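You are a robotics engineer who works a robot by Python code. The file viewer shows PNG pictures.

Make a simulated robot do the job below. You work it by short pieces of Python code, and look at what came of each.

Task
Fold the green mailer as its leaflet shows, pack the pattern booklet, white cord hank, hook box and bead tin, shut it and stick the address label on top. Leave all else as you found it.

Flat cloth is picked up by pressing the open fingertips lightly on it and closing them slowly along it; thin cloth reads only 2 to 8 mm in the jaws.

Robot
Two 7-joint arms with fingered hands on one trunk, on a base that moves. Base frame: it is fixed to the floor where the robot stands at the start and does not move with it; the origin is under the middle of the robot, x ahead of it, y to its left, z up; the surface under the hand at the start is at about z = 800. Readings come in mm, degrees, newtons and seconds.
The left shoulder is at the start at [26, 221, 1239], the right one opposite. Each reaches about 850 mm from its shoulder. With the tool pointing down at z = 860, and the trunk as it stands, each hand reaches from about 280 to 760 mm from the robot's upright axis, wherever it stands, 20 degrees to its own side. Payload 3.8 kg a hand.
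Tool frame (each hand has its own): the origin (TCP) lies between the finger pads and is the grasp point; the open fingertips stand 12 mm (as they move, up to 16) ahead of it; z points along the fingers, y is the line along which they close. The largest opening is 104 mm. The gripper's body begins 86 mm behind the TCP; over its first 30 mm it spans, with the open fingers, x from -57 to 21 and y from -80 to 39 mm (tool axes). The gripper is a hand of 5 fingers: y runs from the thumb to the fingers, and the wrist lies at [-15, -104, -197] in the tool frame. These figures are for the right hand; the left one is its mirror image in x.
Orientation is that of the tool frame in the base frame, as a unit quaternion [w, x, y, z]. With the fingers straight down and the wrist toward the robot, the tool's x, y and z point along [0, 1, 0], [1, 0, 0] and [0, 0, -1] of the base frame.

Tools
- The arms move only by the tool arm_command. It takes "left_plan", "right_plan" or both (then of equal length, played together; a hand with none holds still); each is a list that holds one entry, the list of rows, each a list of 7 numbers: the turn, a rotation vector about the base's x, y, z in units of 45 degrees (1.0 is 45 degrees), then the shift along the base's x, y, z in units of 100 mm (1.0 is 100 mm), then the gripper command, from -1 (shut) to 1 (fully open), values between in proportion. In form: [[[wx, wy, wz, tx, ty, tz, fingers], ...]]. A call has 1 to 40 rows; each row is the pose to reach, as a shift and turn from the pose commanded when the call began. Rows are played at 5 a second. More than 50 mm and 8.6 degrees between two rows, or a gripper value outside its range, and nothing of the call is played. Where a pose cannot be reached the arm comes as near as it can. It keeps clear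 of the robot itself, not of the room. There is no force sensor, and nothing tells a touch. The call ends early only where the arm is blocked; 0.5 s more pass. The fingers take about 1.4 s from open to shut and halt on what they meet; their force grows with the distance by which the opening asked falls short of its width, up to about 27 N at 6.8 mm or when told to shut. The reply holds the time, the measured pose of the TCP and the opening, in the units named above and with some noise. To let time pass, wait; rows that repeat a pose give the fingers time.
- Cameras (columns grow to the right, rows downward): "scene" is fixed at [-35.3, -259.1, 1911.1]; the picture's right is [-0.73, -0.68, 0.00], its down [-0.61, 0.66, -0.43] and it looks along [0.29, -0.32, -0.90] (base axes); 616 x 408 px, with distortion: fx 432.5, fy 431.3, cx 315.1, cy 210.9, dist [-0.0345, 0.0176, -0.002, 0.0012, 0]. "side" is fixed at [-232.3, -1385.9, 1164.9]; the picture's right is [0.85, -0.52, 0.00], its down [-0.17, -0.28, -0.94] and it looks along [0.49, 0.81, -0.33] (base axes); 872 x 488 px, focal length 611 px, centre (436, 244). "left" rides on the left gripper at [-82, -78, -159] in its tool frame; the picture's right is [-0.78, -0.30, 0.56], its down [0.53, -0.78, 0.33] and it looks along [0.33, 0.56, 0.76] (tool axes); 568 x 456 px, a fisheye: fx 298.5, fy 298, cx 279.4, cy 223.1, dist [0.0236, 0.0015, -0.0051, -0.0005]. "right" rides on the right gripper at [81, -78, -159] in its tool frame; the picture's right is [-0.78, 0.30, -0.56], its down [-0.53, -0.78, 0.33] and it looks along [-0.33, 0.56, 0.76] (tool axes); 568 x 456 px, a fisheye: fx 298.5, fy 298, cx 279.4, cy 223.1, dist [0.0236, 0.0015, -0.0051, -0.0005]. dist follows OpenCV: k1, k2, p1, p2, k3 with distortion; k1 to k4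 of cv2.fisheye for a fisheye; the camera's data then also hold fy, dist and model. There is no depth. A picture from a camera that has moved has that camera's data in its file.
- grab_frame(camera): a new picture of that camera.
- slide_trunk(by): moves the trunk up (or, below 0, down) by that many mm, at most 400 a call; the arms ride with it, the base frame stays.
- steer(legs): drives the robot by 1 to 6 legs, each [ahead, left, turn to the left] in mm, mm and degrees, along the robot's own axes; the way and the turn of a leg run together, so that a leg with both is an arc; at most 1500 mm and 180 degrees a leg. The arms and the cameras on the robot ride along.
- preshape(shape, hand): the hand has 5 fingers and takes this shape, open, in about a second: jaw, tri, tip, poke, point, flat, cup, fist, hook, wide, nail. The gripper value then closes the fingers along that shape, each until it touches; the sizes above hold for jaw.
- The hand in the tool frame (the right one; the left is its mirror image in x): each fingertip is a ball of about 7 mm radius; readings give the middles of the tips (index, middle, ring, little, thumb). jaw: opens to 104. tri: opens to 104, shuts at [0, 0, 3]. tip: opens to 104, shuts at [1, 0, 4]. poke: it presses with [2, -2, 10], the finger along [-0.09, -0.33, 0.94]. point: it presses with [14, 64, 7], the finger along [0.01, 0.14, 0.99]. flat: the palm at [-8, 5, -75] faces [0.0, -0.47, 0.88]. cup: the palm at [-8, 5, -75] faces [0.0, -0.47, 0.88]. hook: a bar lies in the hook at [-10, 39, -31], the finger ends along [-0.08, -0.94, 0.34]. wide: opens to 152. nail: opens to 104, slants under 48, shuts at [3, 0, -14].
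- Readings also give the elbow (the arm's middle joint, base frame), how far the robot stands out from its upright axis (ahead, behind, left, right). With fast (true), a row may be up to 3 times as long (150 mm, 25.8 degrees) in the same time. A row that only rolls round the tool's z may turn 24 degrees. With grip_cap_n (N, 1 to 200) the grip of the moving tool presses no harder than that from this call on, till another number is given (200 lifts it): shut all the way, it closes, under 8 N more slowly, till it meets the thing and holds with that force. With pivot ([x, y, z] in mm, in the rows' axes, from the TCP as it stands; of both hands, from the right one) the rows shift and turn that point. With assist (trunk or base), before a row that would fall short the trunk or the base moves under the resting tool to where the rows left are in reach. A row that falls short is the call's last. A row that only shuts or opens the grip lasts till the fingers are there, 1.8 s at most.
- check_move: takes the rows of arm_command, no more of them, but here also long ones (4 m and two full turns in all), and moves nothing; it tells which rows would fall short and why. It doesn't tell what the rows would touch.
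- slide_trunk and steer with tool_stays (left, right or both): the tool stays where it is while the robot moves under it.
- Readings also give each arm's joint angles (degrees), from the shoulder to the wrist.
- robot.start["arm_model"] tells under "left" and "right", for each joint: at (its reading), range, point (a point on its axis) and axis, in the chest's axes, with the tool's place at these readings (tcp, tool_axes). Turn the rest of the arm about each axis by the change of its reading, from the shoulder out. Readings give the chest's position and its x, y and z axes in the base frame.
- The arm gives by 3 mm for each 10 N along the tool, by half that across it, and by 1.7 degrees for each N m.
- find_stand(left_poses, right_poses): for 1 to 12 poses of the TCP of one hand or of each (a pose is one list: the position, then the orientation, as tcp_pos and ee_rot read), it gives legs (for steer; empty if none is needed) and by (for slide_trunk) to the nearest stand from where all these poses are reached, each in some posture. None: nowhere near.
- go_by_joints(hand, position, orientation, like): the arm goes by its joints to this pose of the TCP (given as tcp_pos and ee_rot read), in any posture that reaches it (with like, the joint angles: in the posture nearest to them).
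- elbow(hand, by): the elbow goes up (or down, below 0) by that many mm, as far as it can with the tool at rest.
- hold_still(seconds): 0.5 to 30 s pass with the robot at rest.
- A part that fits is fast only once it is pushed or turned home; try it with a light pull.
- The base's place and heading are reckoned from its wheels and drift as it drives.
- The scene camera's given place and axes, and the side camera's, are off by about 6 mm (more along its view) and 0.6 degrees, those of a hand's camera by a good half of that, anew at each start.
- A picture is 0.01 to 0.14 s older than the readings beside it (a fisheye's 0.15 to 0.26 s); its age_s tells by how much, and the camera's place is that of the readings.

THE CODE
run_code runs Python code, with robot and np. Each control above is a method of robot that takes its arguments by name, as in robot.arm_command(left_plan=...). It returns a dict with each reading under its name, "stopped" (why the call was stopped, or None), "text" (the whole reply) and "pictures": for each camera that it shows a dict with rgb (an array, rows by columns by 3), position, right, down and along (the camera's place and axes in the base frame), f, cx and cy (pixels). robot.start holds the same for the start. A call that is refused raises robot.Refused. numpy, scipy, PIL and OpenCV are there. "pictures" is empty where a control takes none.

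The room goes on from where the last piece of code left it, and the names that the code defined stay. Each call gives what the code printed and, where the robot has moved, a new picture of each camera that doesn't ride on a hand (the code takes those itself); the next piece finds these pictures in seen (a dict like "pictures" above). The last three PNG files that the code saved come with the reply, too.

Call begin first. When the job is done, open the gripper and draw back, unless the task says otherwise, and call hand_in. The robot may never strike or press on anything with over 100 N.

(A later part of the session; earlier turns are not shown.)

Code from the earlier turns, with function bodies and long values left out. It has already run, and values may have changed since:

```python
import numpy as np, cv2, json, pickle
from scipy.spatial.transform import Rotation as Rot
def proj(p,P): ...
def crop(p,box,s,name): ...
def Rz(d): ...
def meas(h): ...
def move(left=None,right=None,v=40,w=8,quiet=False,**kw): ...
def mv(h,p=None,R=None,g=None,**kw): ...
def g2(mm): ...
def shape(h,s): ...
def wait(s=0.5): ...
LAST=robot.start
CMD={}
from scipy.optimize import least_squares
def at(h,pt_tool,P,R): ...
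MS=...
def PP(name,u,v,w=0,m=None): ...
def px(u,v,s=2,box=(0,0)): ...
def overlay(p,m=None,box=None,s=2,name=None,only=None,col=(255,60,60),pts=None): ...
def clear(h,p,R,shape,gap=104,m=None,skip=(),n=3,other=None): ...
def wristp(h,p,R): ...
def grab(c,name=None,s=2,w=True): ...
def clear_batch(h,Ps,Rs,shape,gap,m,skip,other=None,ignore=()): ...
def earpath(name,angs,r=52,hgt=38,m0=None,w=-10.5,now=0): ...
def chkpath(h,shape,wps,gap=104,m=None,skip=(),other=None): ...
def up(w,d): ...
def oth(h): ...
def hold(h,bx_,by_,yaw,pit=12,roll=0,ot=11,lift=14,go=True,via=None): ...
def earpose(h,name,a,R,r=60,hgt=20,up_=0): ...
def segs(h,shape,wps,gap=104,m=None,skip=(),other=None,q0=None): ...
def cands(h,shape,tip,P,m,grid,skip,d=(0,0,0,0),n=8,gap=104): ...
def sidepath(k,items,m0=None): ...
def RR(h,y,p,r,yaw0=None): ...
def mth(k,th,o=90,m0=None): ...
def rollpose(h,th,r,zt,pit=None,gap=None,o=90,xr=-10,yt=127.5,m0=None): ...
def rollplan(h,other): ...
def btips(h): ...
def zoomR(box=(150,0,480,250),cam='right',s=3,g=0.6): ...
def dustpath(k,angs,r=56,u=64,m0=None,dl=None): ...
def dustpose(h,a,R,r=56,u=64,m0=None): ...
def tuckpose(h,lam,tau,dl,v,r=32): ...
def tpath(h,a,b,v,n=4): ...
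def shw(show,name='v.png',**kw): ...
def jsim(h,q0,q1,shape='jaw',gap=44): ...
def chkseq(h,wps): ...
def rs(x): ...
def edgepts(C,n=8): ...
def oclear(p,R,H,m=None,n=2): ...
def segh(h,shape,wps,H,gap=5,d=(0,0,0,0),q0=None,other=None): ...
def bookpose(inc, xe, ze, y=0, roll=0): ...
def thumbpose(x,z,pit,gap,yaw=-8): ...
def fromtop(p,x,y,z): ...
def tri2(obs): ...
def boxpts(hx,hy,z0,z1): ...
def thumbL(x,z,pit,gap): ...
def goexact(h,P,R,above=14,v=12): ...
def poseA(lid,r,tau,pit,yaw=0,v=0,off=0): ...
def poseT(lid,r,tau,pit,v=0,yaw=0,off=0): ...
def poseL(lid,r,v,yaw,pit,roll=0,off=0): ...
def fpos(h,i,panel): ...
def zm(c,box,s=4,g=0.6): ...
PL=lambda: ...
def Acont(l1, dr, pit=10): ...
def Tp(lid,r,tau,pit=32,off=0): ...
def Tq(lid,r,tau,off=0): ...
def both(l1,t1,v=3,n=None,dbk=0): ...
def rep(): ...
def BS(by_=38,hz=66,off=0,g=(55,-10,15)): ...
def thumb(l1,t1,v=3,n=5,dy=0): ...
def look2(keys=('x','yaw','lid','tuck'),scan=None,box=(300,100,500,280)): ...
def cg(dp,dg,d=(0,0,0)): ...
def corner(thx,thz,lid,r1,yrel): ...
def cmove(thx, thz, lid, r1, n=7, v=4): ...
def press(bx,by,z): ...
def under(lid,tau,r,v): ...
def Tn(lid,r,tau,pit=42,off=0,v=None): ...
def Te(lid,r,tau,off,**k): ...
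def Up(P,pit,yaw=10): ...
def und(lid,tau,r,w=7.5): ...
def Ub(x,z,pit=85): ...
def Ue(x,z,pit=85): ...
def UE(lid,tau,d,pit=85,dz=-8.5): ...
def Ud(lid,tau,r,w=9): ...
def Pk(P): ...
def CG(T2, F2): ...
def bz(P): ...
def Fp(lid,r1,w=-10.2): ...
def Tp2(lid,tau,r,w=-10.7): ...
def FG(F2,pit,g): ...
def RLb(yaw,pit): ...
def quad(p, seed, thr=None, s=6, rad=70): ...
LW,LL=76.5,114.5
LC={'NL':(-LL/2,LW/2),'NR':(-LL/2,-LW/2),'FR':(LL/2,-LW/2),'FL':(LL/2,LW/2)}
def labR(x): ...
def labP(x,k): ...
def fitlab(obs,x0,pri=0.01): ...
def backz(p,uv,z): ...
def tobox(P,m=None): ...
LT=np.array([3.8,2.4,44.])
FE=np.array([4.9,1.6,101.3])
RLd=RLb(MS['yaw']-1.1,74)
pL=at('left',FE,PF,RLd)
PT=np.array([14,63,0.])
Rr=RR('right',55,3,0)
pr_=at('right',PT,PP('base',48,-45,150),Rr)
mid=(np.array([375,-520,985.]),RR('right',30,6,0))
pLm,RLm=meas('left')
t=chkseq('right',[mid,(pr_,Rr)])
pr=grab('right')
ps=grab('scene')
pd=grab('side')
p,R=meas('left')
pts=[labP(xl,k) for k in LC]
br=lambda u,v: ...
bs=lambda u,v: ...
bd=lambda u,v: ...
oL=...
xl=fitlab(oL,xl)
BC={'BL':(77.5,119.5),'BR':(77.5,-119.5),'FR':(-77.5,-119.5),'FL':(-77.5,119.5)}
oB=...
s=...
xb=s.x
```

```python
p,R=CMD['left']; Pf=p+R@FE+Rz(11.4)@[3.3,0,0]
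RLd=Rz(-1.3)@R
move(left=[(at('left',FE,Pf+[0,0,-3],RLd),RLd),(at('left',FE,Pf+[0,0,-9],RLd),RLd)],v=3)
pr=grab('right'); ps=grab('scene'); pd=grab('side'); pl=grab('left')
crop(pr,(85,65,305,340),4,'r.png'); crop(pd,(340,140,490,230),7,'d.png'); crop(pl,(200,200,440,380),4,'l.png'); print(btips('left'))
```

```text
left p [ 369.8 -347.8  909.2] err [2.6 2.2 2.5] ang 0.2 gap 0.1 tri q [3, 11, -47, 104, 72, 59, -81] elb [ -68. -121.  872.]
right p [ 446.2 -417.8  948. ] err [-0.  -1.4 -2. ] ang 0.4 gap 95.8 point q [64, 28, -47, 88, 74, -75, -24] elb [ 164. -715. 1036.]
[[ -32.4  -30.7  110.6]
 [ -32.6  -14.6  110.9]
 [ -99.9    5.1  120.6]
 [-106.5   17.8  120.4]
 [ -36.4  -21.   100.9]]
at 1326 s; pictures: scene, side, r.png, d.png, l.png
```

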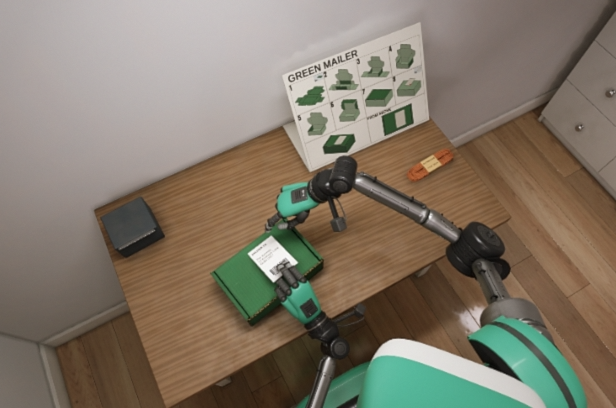

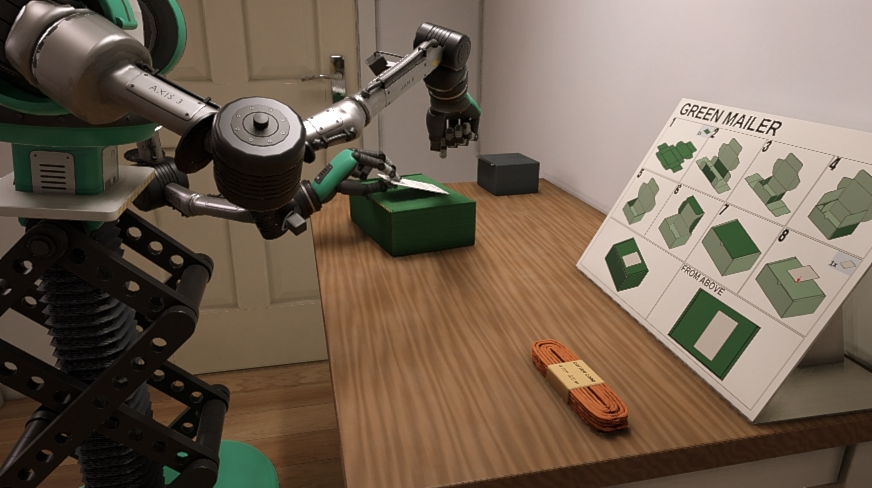

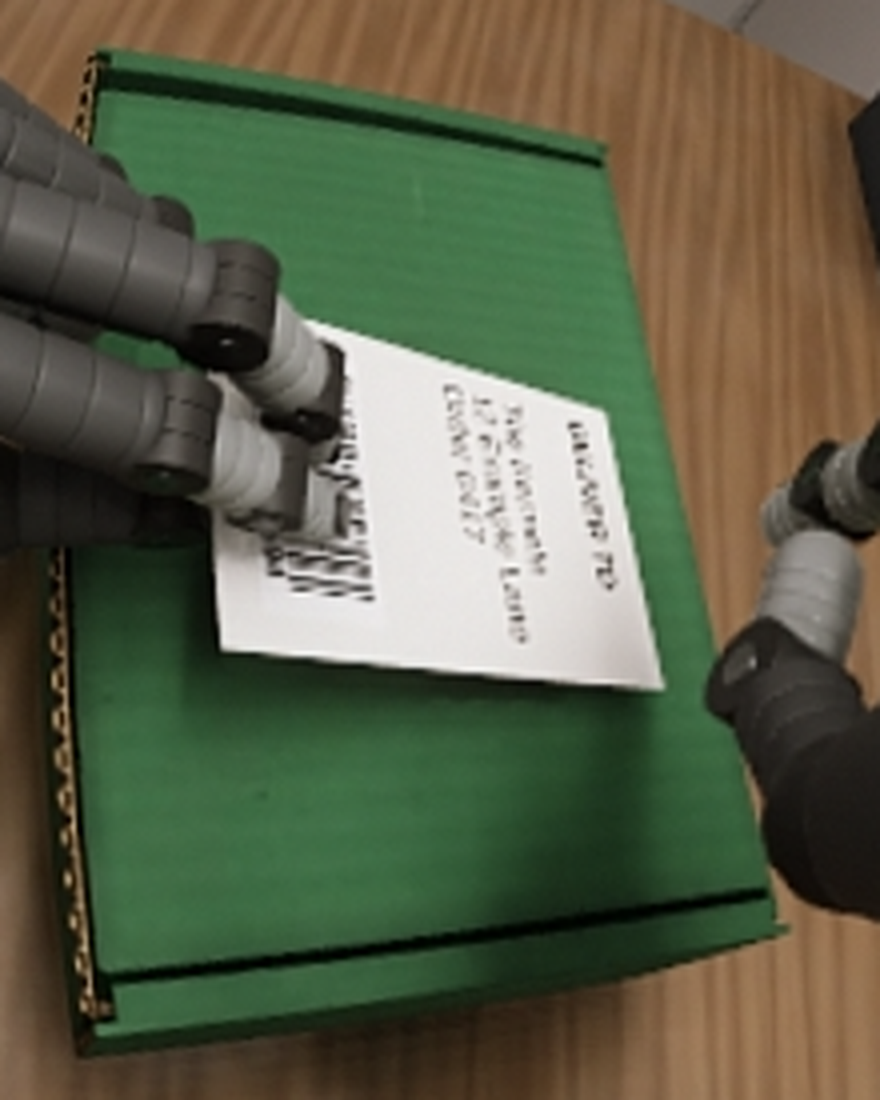

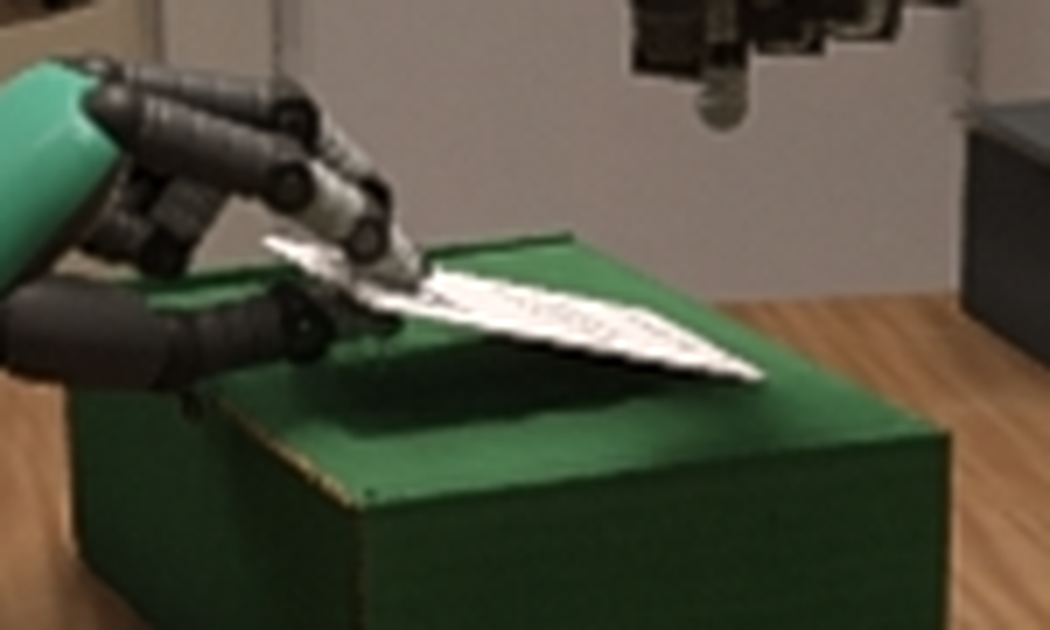

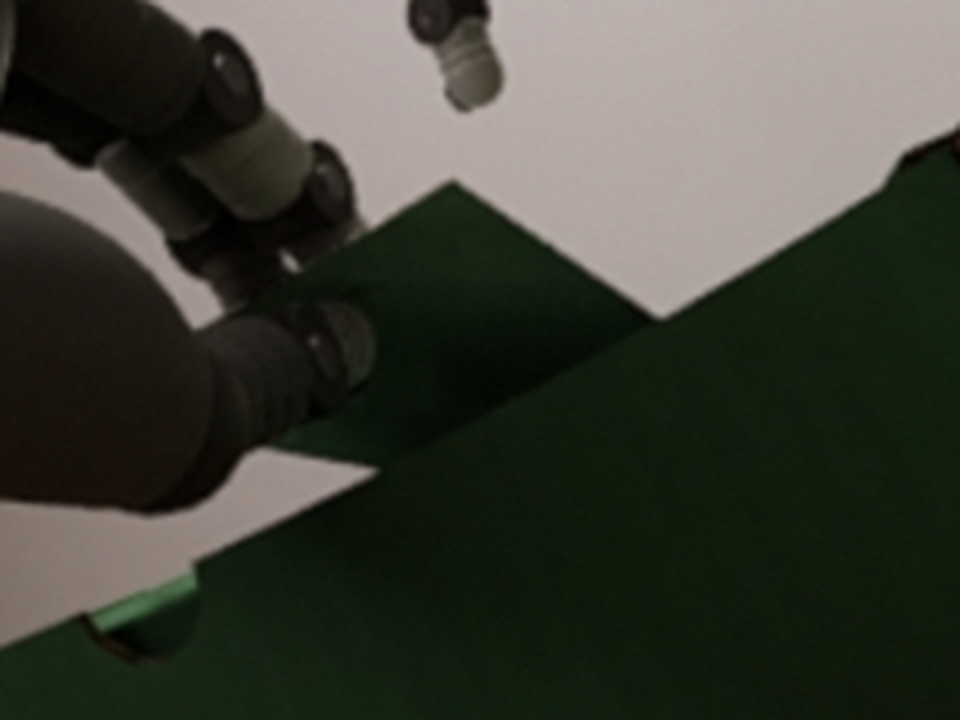

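```python
crop(ps,(195,205,340,335),7,'s.png')
oL=[(pr,'FL',br(606,412),1),(pr,'FR',br(665,690),1),(pr,'NR',br(222,651),1),(pd,'FR',bd(768,377),1),(pd,'NL',bd(261,239),1)]
xl=fitlab(oL,xl,0.05)
print({k:((labP(xl,k)-xb[:3])@Rz(xb[3])).round(1).tolist() for k in LC},'dyaw',xl[3]-xb[3])
Ppin=np.array(xl[:3])+labR(xl)@[LL/2-11,0,0]; print(Ppin.round(1),tobox(Ppin).round(1))
tp=np.array([13.3,62.8,0.]); 
move(right=[(at('right',tp,Ppin+[0,1,30],Rr),Rr),(at('right',tp,Ppin+[0,1,17],Rr),Rr)],v=10)
print(btips('right')[0])
pr=grab('right'); pd=grab('side'); crop(pr,(100,100,340,340),4,'r.png'); crop(pd,(340,140,490,230),7,'d.png')
```

```text
[ 4.119e+02 -3.366e+02  8.970e+02  1.180e+01  1.530e+01  6.000e-01] [ 0.1  0.1 -0.  -0.   0.   0.   0.1 -0.  -0.3 -0. ]
{'NL': [-51.9, 18.4, 31.0], 'NR': [-51.5, -58.1, 30.3], 'FR': [59.0, -57.3, 0.2], 'FL': [58.6, 19.2, 0.9]} dyaw 0.42682453061544123
[ 455.6 -327.4  884.9] [ 50.2 -19.2  81.6]
left p [ 369.8 -347.8  909.3] err [2.6 2.2 2.6] ang 0.3 gap 0.1 tri q [3, 11, -47, 104, 72, 59, -81] elb [ -68. -121.  872.]
right p [ 442.9 -389.5  897.3] err [ 0.2 -0.2 -1.3] ang 0.4 gap 95.8 point q [60, 25, -50, 86, 69, -69, -24] elb [ 160. -702. 1012.]
[ 51.1 -18.9  96.9]
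at 1329 s; pictures: scene, side, s.png, r.png, d.png
```

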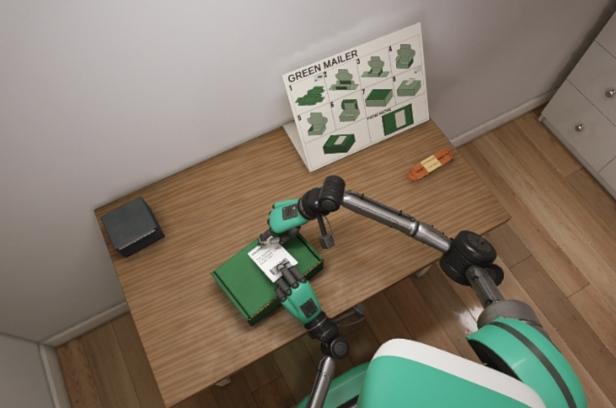

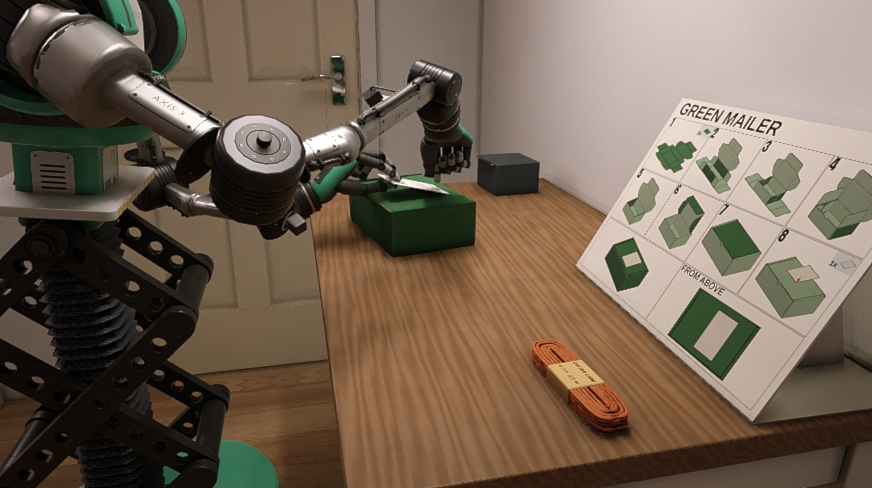

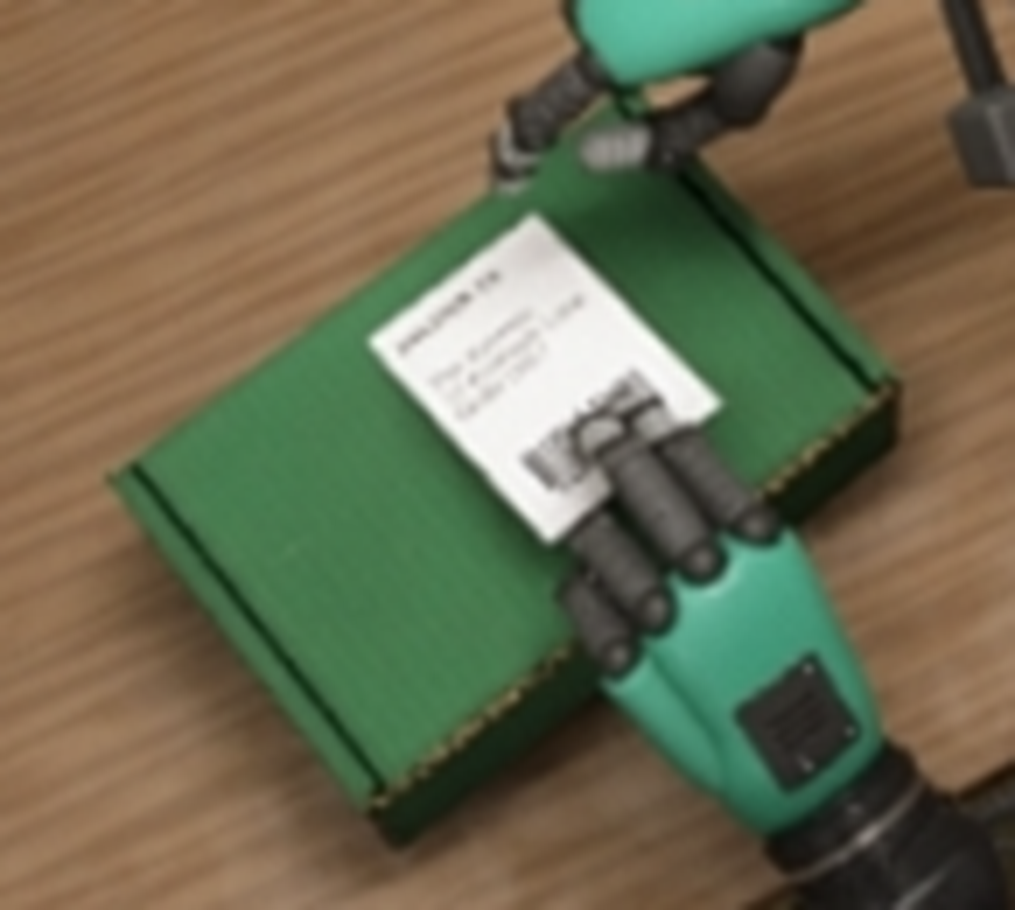

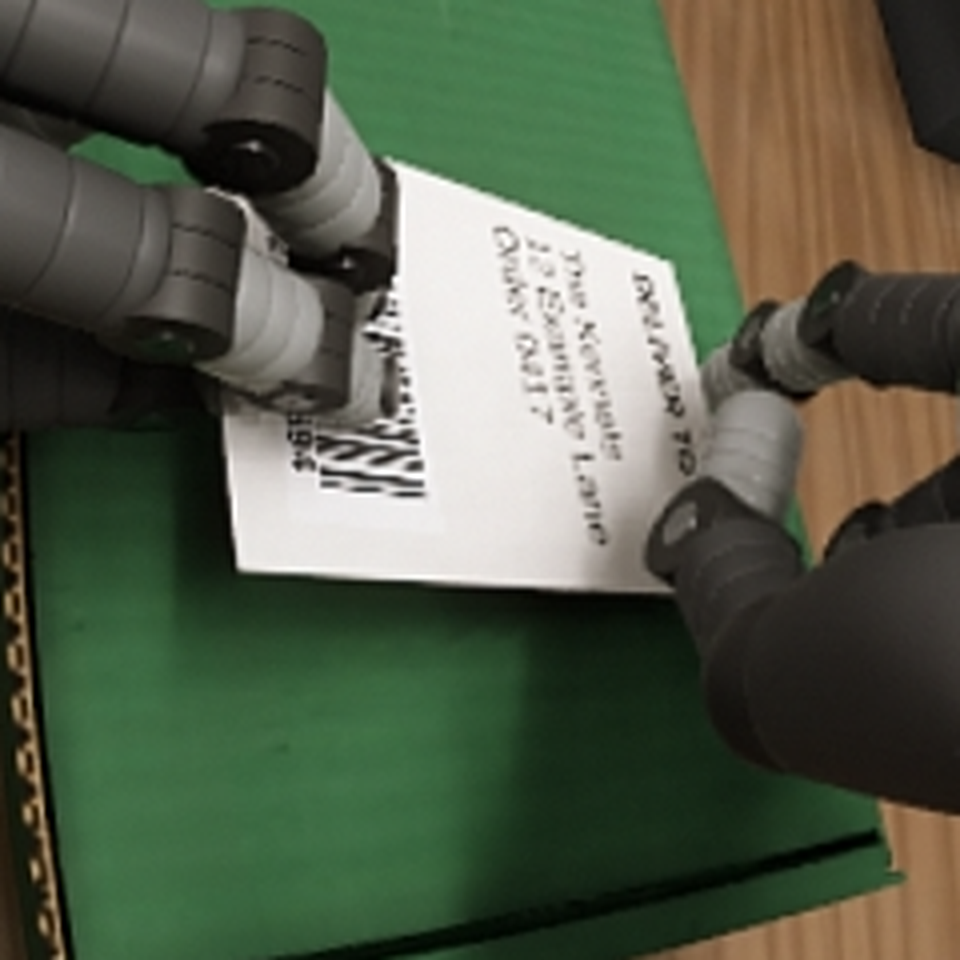

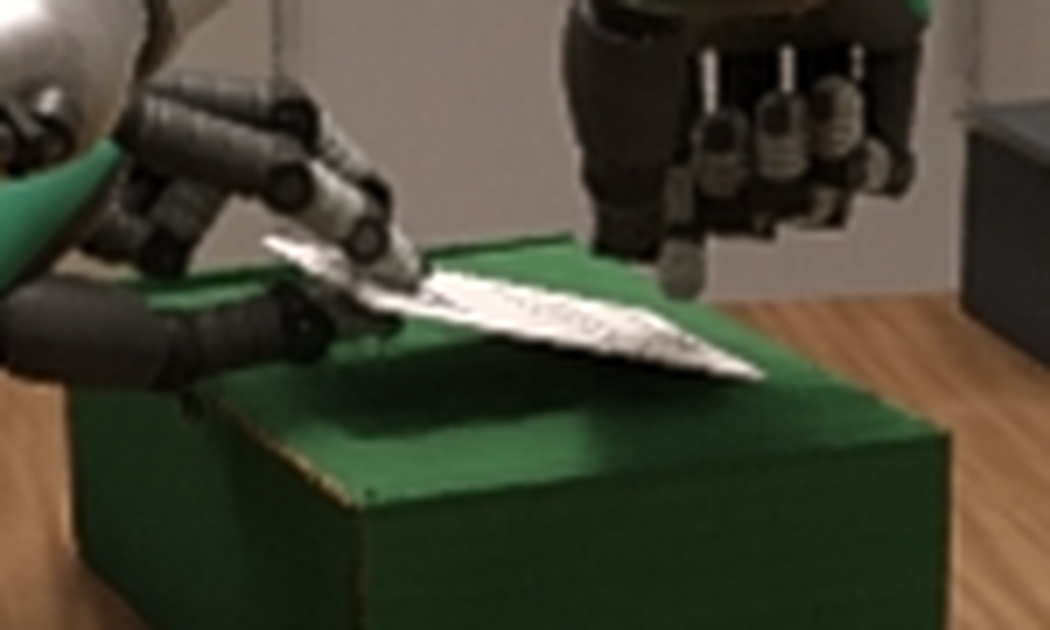

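```python
d=Rz(11.4)@[-1.3,-1,0]
move(left=[(CMD['left'][0]+d,)],right=[(CMD['right'][0]+Rz(11.4)@[-3.5,-1,-3],)],v=3,quiet=True)
for dz in (-3.5,-2,-2):
    move(right=[(CMD['right'][0]+[0,0,dz],)],v=2,quiet=True)
    print(btips('right')[0],(meas('right')[0]-CMD['right'][0]).round(1),LAST['right_fingertips'][0],btips('left')[[0,1,4]].tolist())
pr=grab('right'); pd=grab('side'); crop(pr,(100,100,340,340),4,'r.png'); crop(pd,(340,140,490,230),7,'d.png')
```

```text
[ 48.1 -20.7  90.4] [ 0.9 -0.9 -1.3] [13.0, 62.7, 0.2] [[-35.3, -30.8, 109.4], [-35.5, -14.8, 109.7], [-39.3, -21.1, 99.7]]
[ 47.8 -20.   88.6] [ 0.4 -0.3 -1.1] [13.0, 62.7, 0.2] [[-35.3, -30.8, 109.4], [-35.5, -14.8, 109.7], [-39.3, -21.1, 99.7]]
[ 48.2 -18.9  87.3] [ 0.7  0.8 -0.7] [13.0, 62.7, 0.2] [[-35.4, -30.8, 109.4], [-35.6, -14.8, 109.7], [-39.4, -21.1, 99.7]]
at 1332 s; pictures: scene, side, r.png, d.png
```

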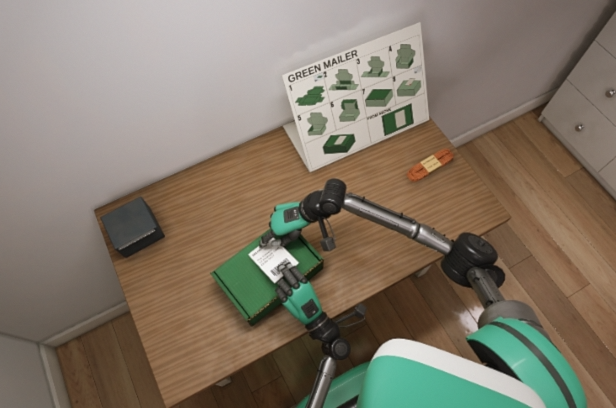

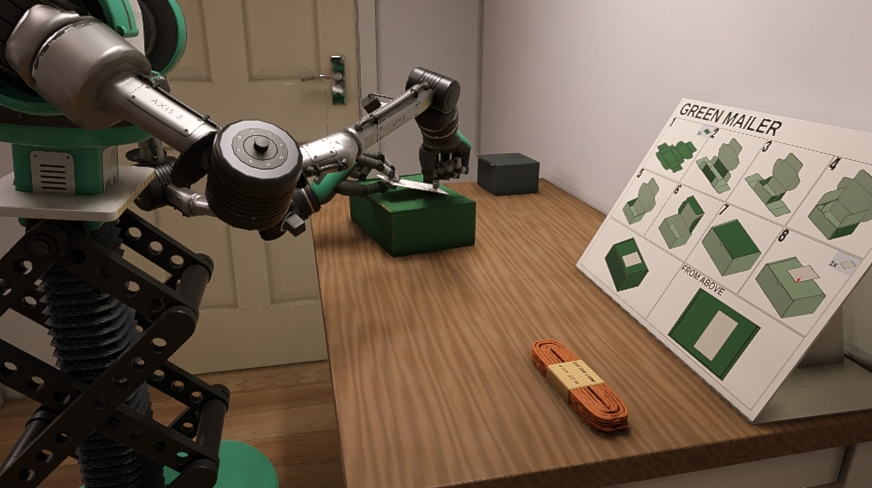

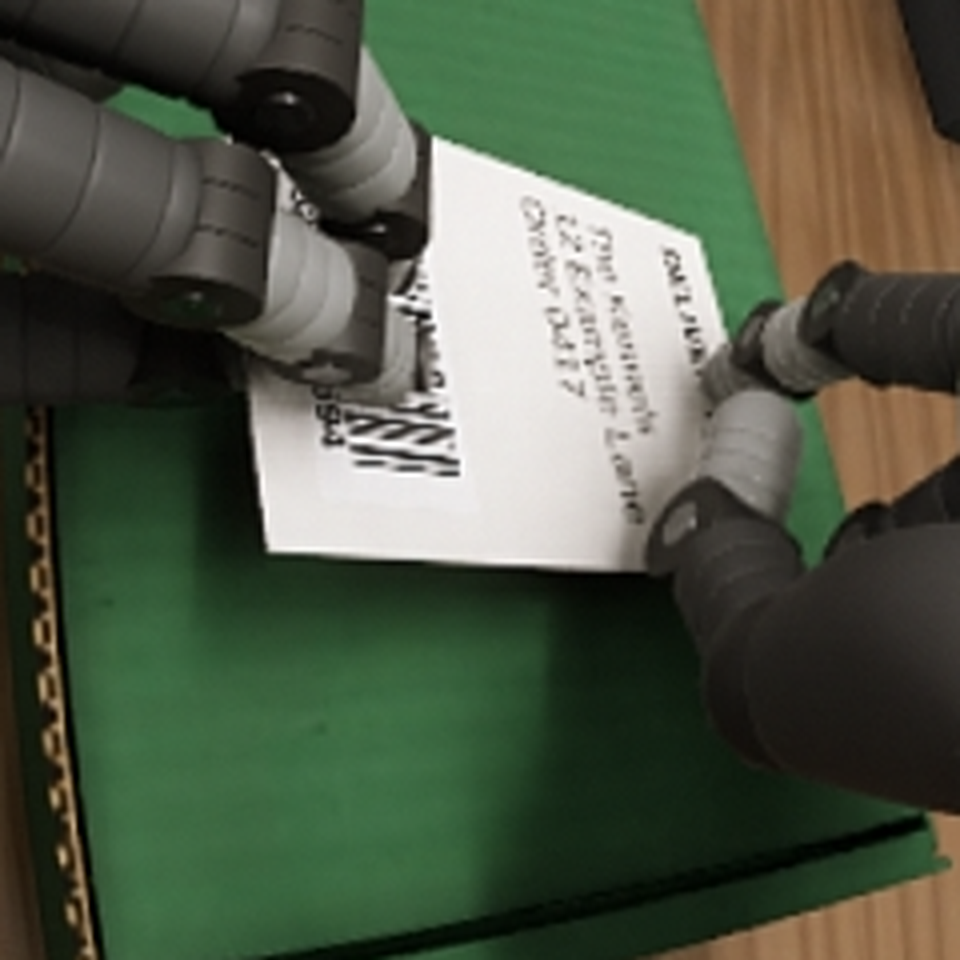

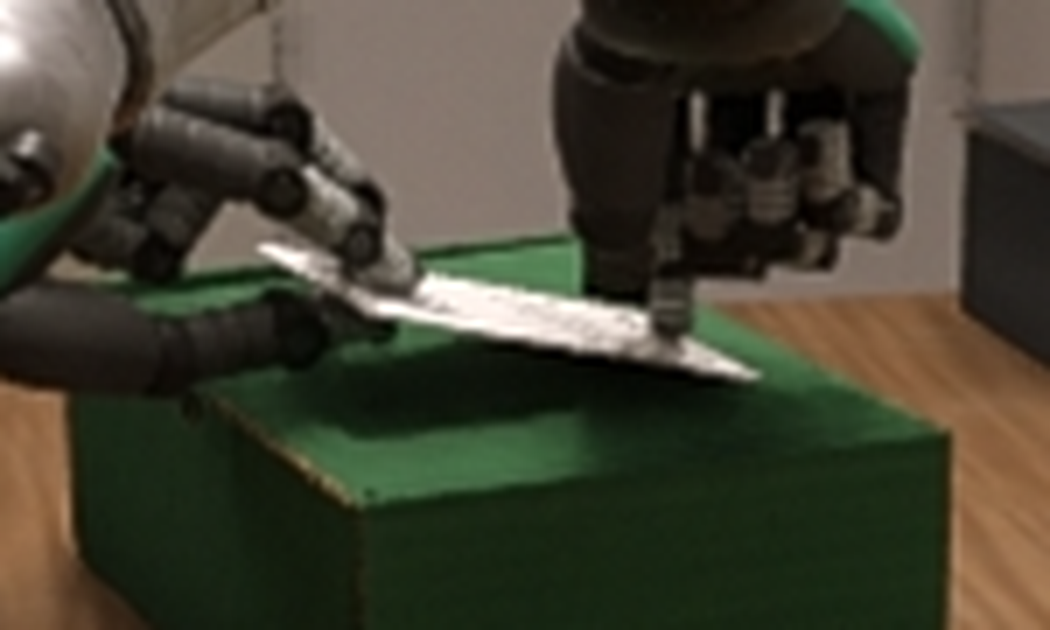

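```python
move(right=[(CMD['right'][0]+[0,0,-1.5],)],v=2,quiet=True)
pl_,Rl_=CMD['left']; pr0=CMD['right'][0]
move(left=[(pl_,Rl_,g2(4)),(pl_+[0,0,.5],Rl_,g2(8)),(pl_+[0,0,1],Rl_,g2(11)),(pl_+[0,0,1],Rl_,g2(11))],right=[(pr0+[0,0,-.3],),(pr0+[0,0,-.6],),(pr0+[0,0,-.9],),(pr0+[0,0,-.9],)])
print(btips('right')[0],btips('left')[[0,1,4]].tolist())
pr=grab('right'); pd=grab('side'); pl=grab('left'); crop(pr,(100,100,340,340),4,'r.png'); crop(pd,(340,140,490,230),7,'d.png'); crop(pl,(200,200,440,380),4,'l.png')
```

```text
left p [ 367.9 -349.5  909.1] err [1.9 1.7 1.4] ang 0.3 gap 11.1 tri q [3, 11, -48, 104, 73, 60, -82] elb [ -63. -119.  872.]
right p [ 440.4 -389.4  885.7] err [0.9 1.5 0. ] ang 0.5 gap 96.2 point q [58, 26, -50, 87, 69, -68, -24] elb [ 155. -706. 1008.]
[ 47.2 -18.5  86.3] [[-32.8, -33.2, 117.1], [-31.8, -15.7, 116.7], [-41.2, -21.8, 92.3]]
at 1336 s; pictures: scene, side, r.png, d.png, l.png
```

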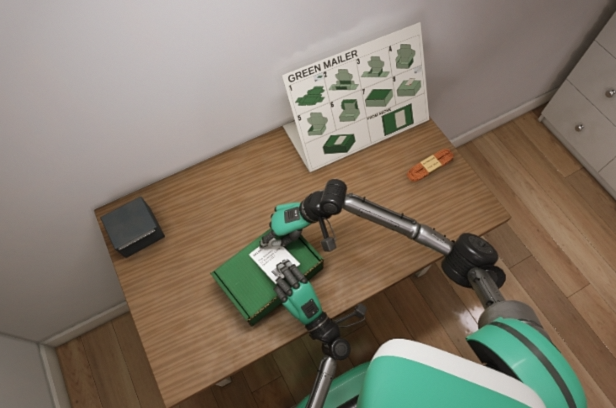

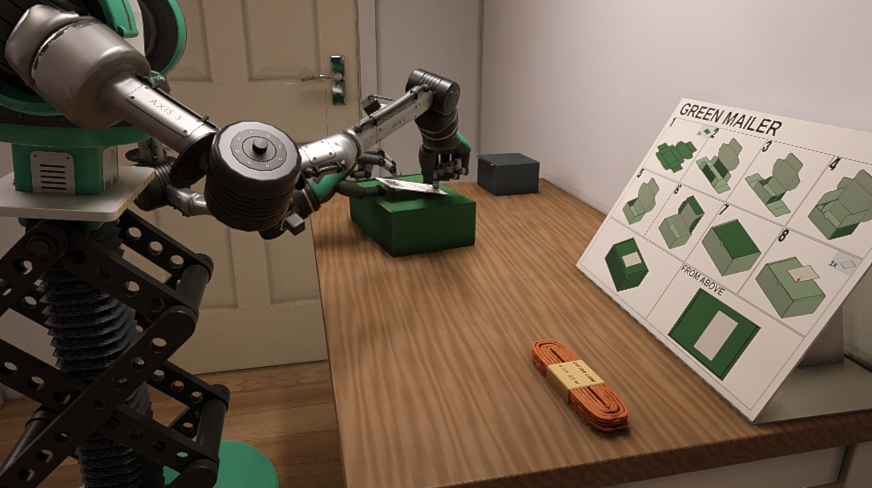

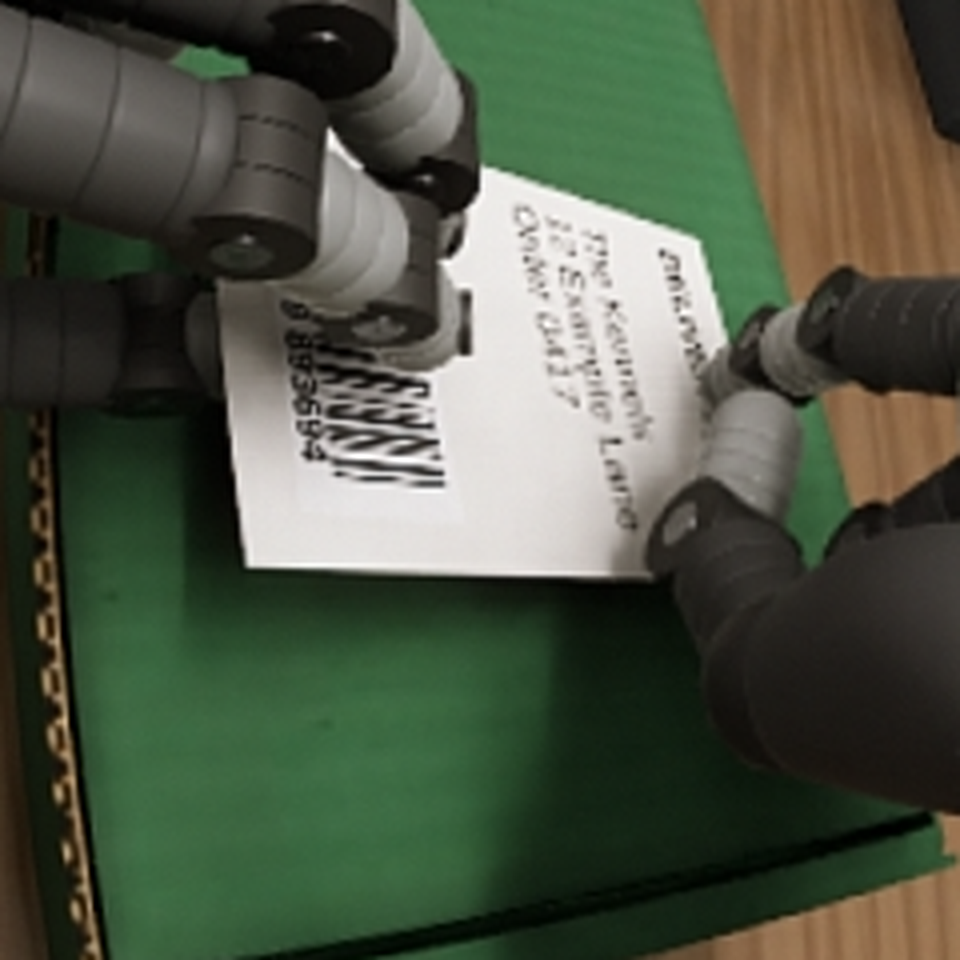

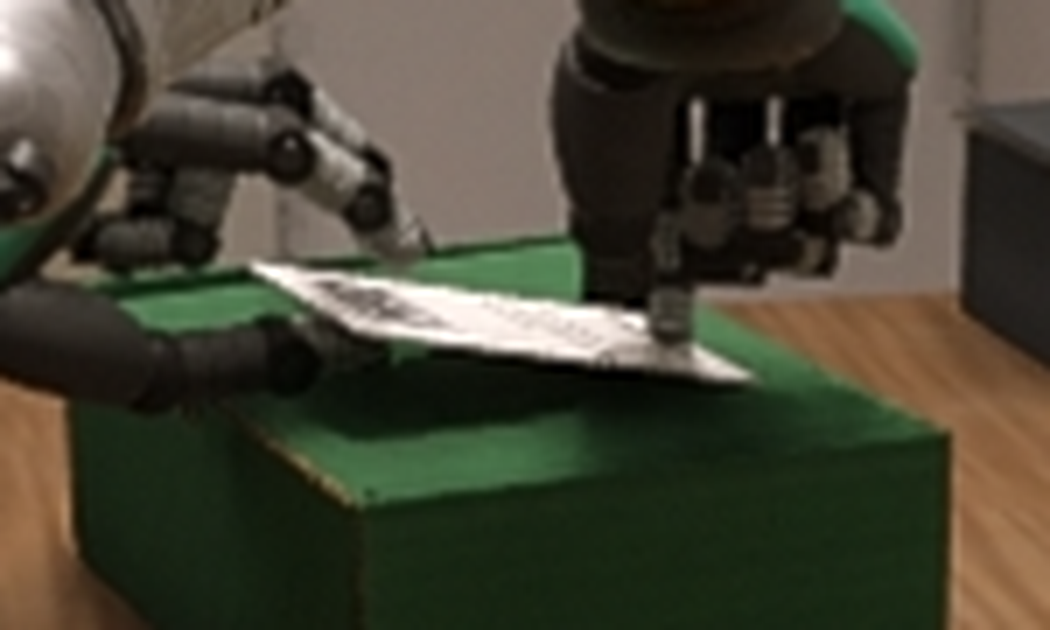

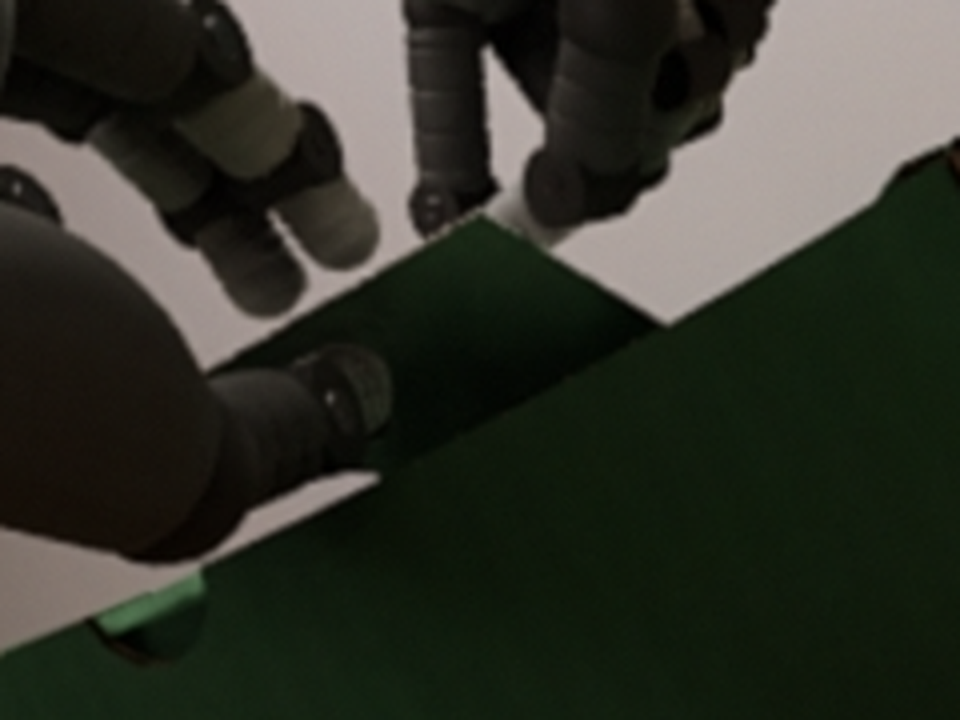

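```python
pl_,Rl_=CMD['left']; pr0=CMD['right'][0]; bk=Rz(11.4)@[-1,0,0]
move(left=[(pl_+bk*12+[0,0,-1],),(pl_+bk*22+[0,0,-3],),(pl_+bk*36+[0,0,-3],)],right=[(pr0+[0,0,-.2],),(pr0+[0,0,-.8],),(pr0+[0,0,-1.2],)],v=2.5)
print(btips('right')[0],btips('left')[[0,1,4]].tolist())
pr=grab('right'); pd=grab('side'); ps=grab('scene'); crop(pr,(80,100,340,360),4,'r.png'); crop(pd,(340,140,490,230),7,'d.png'); crop(ps,(195,205,340,335),7,'s.png')
```

```text
left p [ 333.  -356.1  906.7] err [2.3 2.2 2. ] ang 0.3 gap 11.2 tri q [-1, 12, -51, 107, 70, 63, -82] elb [ -90. -117.  874.]
right p [ 439.4 -391.1  884.8] err [-0.1 -0.2  0.3] ang 0.3 gap 96.1 point q [58, 26, -50, 87, 69, -68, -24] elb [ 154. -703. 1008.]
[ 46.1 -19.5  84.9] [[-68.3, -32.7, 114.7], [-67.3, -15.2, 114.3], [-76.7, -21.4, 89.9]]
at 1340 s; pictures: scene, side, r.png, d.png, s.png
```

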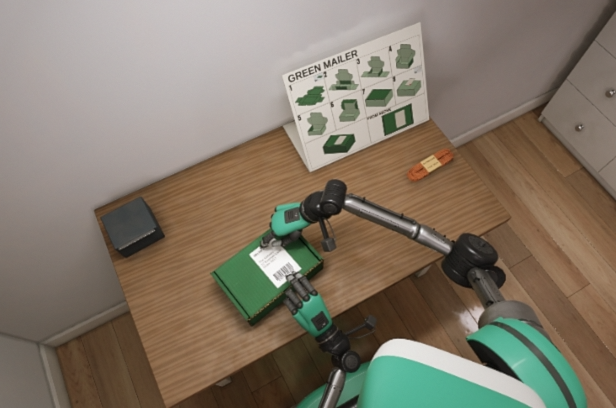

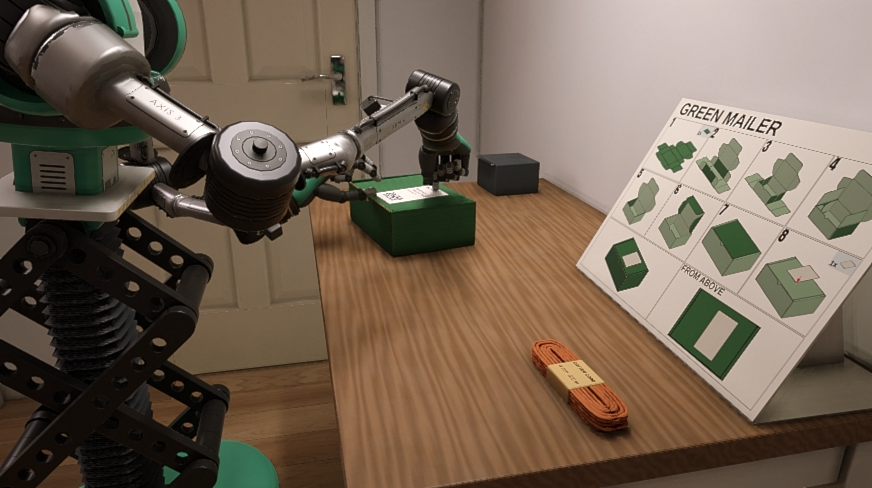

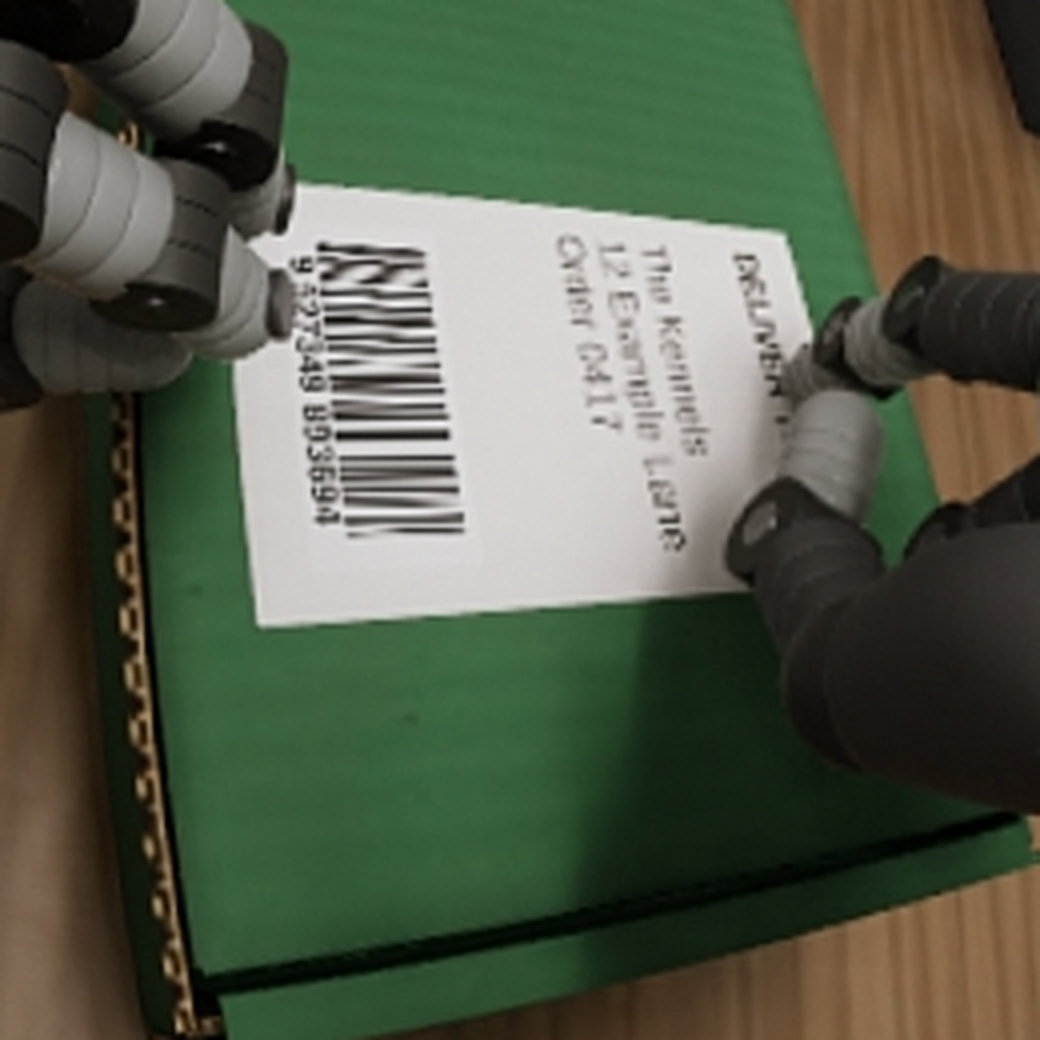

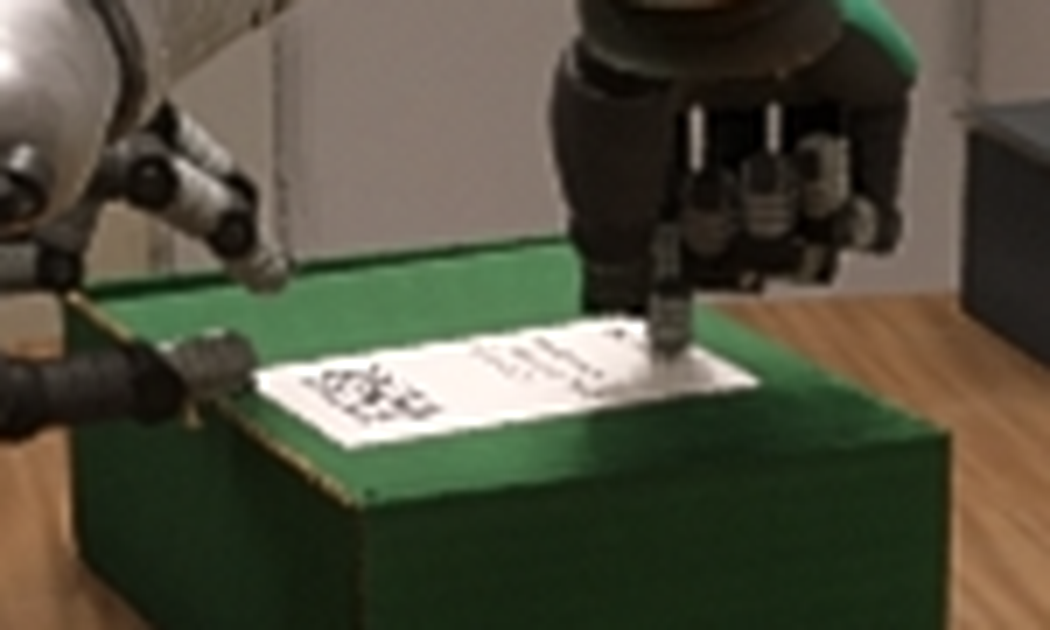

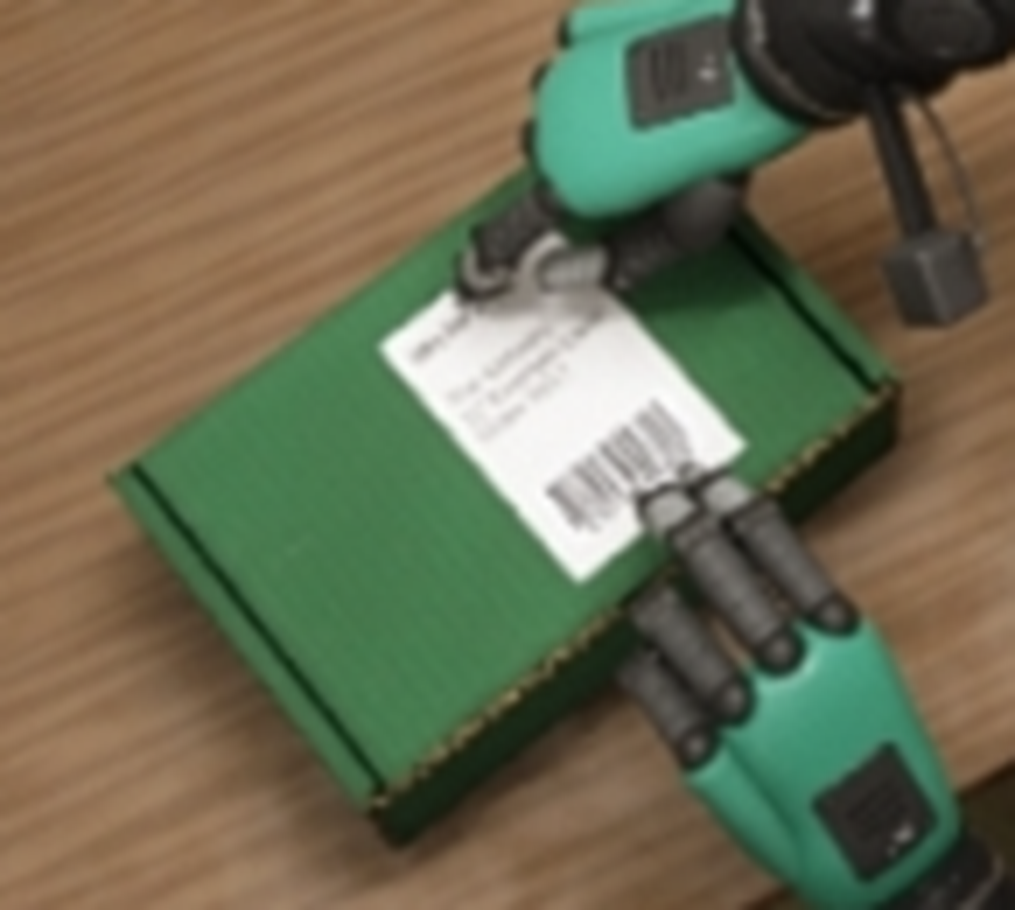

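```python
print('NL',(backz(ps,bs(580,585),880.5)-xb[:3])@Rz(xb[3]))
for k,uv in dict(NL=bs(580,585),NR=bs(748,443),FL=bs(378,347)).items(): print(k,((backz(ps,uv,880.5)-xb[:3])@Rz(xb[3])).round(1))
for k,uv in dict(BL=bs(106,477),FR=bs(904,385),FL=bs(366,816)).items(): print('box',k,((backz(ps,uv,881.4)-xb[:3])@Rz(xb[3])).round(1))
b2=lambda u,v:px(u,v,4,(80,100))
for k,uv in dict(NR=b2(258,629),FL=b2(784,234)).items(): print('rc',k,((backz(pr,uv,880.5)-xb[:3])@Rz(xb[3])).round(1))
pl_,Rl_=CMD['left']
wps=[(pl_+[0,0,45],Rl_),(np.array([345,-230,965.]),RLb(8,72)),(np.array([390,-90,975.]),RLb(0,55))]
t=chkseq('left',wps); print(t)
if t.startswith('every row'): move(left=wps,v=20,w=3)
```

```text
NL [-63.16239563  12.50338829  -0.91916998]
NL [-63.2  12.5  -0.9]
NR [-61.2 -65.2  -0.9]
FL [53.1 13.5 -0.9]
box BL [ 76.  116.6  -0. ]
box FR [ -80.9 -121.4   -0. ]
box FL [-79.5 117.5  -0. ]
rc NR [-60.7 -62.9  -0.9]
rc FL [54.4 16.5 -0.9]
every row is in reach
left fingertips at the last pose, as now bent (base frame): [[353.0, -216.0, 984.0], [359.0, -200.0, 984.0], [306.0, -165.0, 1002.0], [304.0, -152.0, 1004.0], [342.0, -202.0, 964.0]]
left p [391.4 -87.3 974.8] err [ 1.4  2.7 -0.2] ang 0.2 gap 11.2 tri q [-22, 59, 4, 134, 138, 35, -88] elb [-115.   96. 1018.]
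right p [ 439.4 -391.3  884.8] err [-0.1 -0.3  0.3] ang 0.3 gap 0.0 point q [58, 26, -50, 86, 69, -68, -24] elb [ 157. -705. 1007.]
at 1344 s; pictures: scene, side
```

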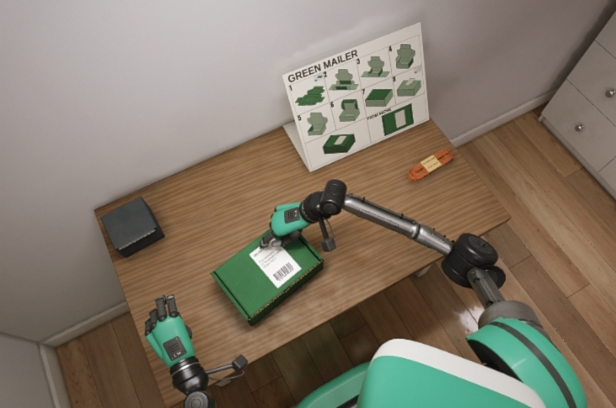

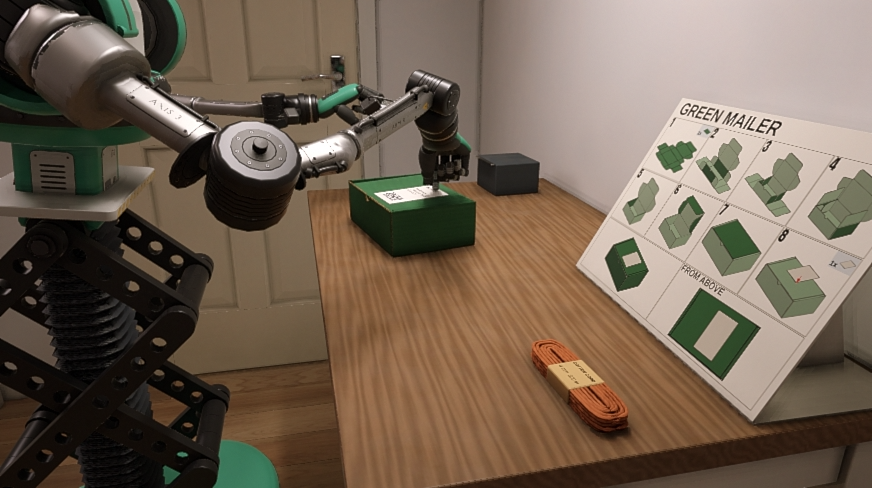

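```python
def ptip(bx,by,z): return at('right',tp,PP('base',bx,by,z),Rr)
def rep(s=''): 
    p,R=meas('right'); print(s,btips('right')[0],'err',(p-CMD['right'][0]).round(1),'ang',round(np.degrees(Rot.from_matrix(R@CMD['right'][1].T).magnitude()),1),LAST['right_fingertips'][0])
print(tobox(CMD['right'][0]+Rr@tp).round(1))
move(right=[(CMD['right'][0]+[0,0,-2.5],)],v=1.5,quiet=True); wait(1.0); rep('far')
move(right=[(ptip(46,-21,96),)],v=5,quiet=True); rep('up')
move(right=[(ptip(-1,-23,96),),(ptip(-1,-23,88),)],v=12,quiet=True); rep('above')
for z in (85.5,83,81,79):
    move(right=[(ptip(-1,-23,z),)],v=1.5,quiet=True); rep(z)
wait(1.0)
pr=grab('right'); pd=grab('side'); crop(pr,(100,60,400,400),3,'r.png'); crop(pd,(340,140,490,260),7,'d.png')
```

```text
[ 46.9 -19.3  84.5]
far [ 47.4 -19.2  83. ] err [0.2 0.3 0.4] ang 0.6 [13.4, 62.8, -0.3]
up [ 46.1 -20.7  95. ] err [ 1.2  1.1 -1.3] ang 0.2 [14.3, 61.6, -0.3]
above [ -2.1 -24.3  86.9] err [ 0.4 -0.8 -1.4] ang 0.2 [14.3, 61.6, -0.3]
85.5 [ -2.1 -25.6  83.6] err [ 0.7 -2.  -2.2] ang 0.2 [14.3, 61.6, -0.3]
83 [ -0.1 -23.8  83.2] err [ 1.3 -2.  -1.2] ang 0.4 [14.5, 64.0, -1.1]
81 [ -1.3 -23.8  82.4] err [ 0.4 -1.3  0.5] ang 0.4 [14.4, 62.9, -0.7]
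79 [ -1.3 -23.6  82.6] err [ 0.6 -1.   2.2] ang 0.7 [14.4, 62.9, -0.7]
at 1353 s; pictures: scene, side, r.png, d.png
```

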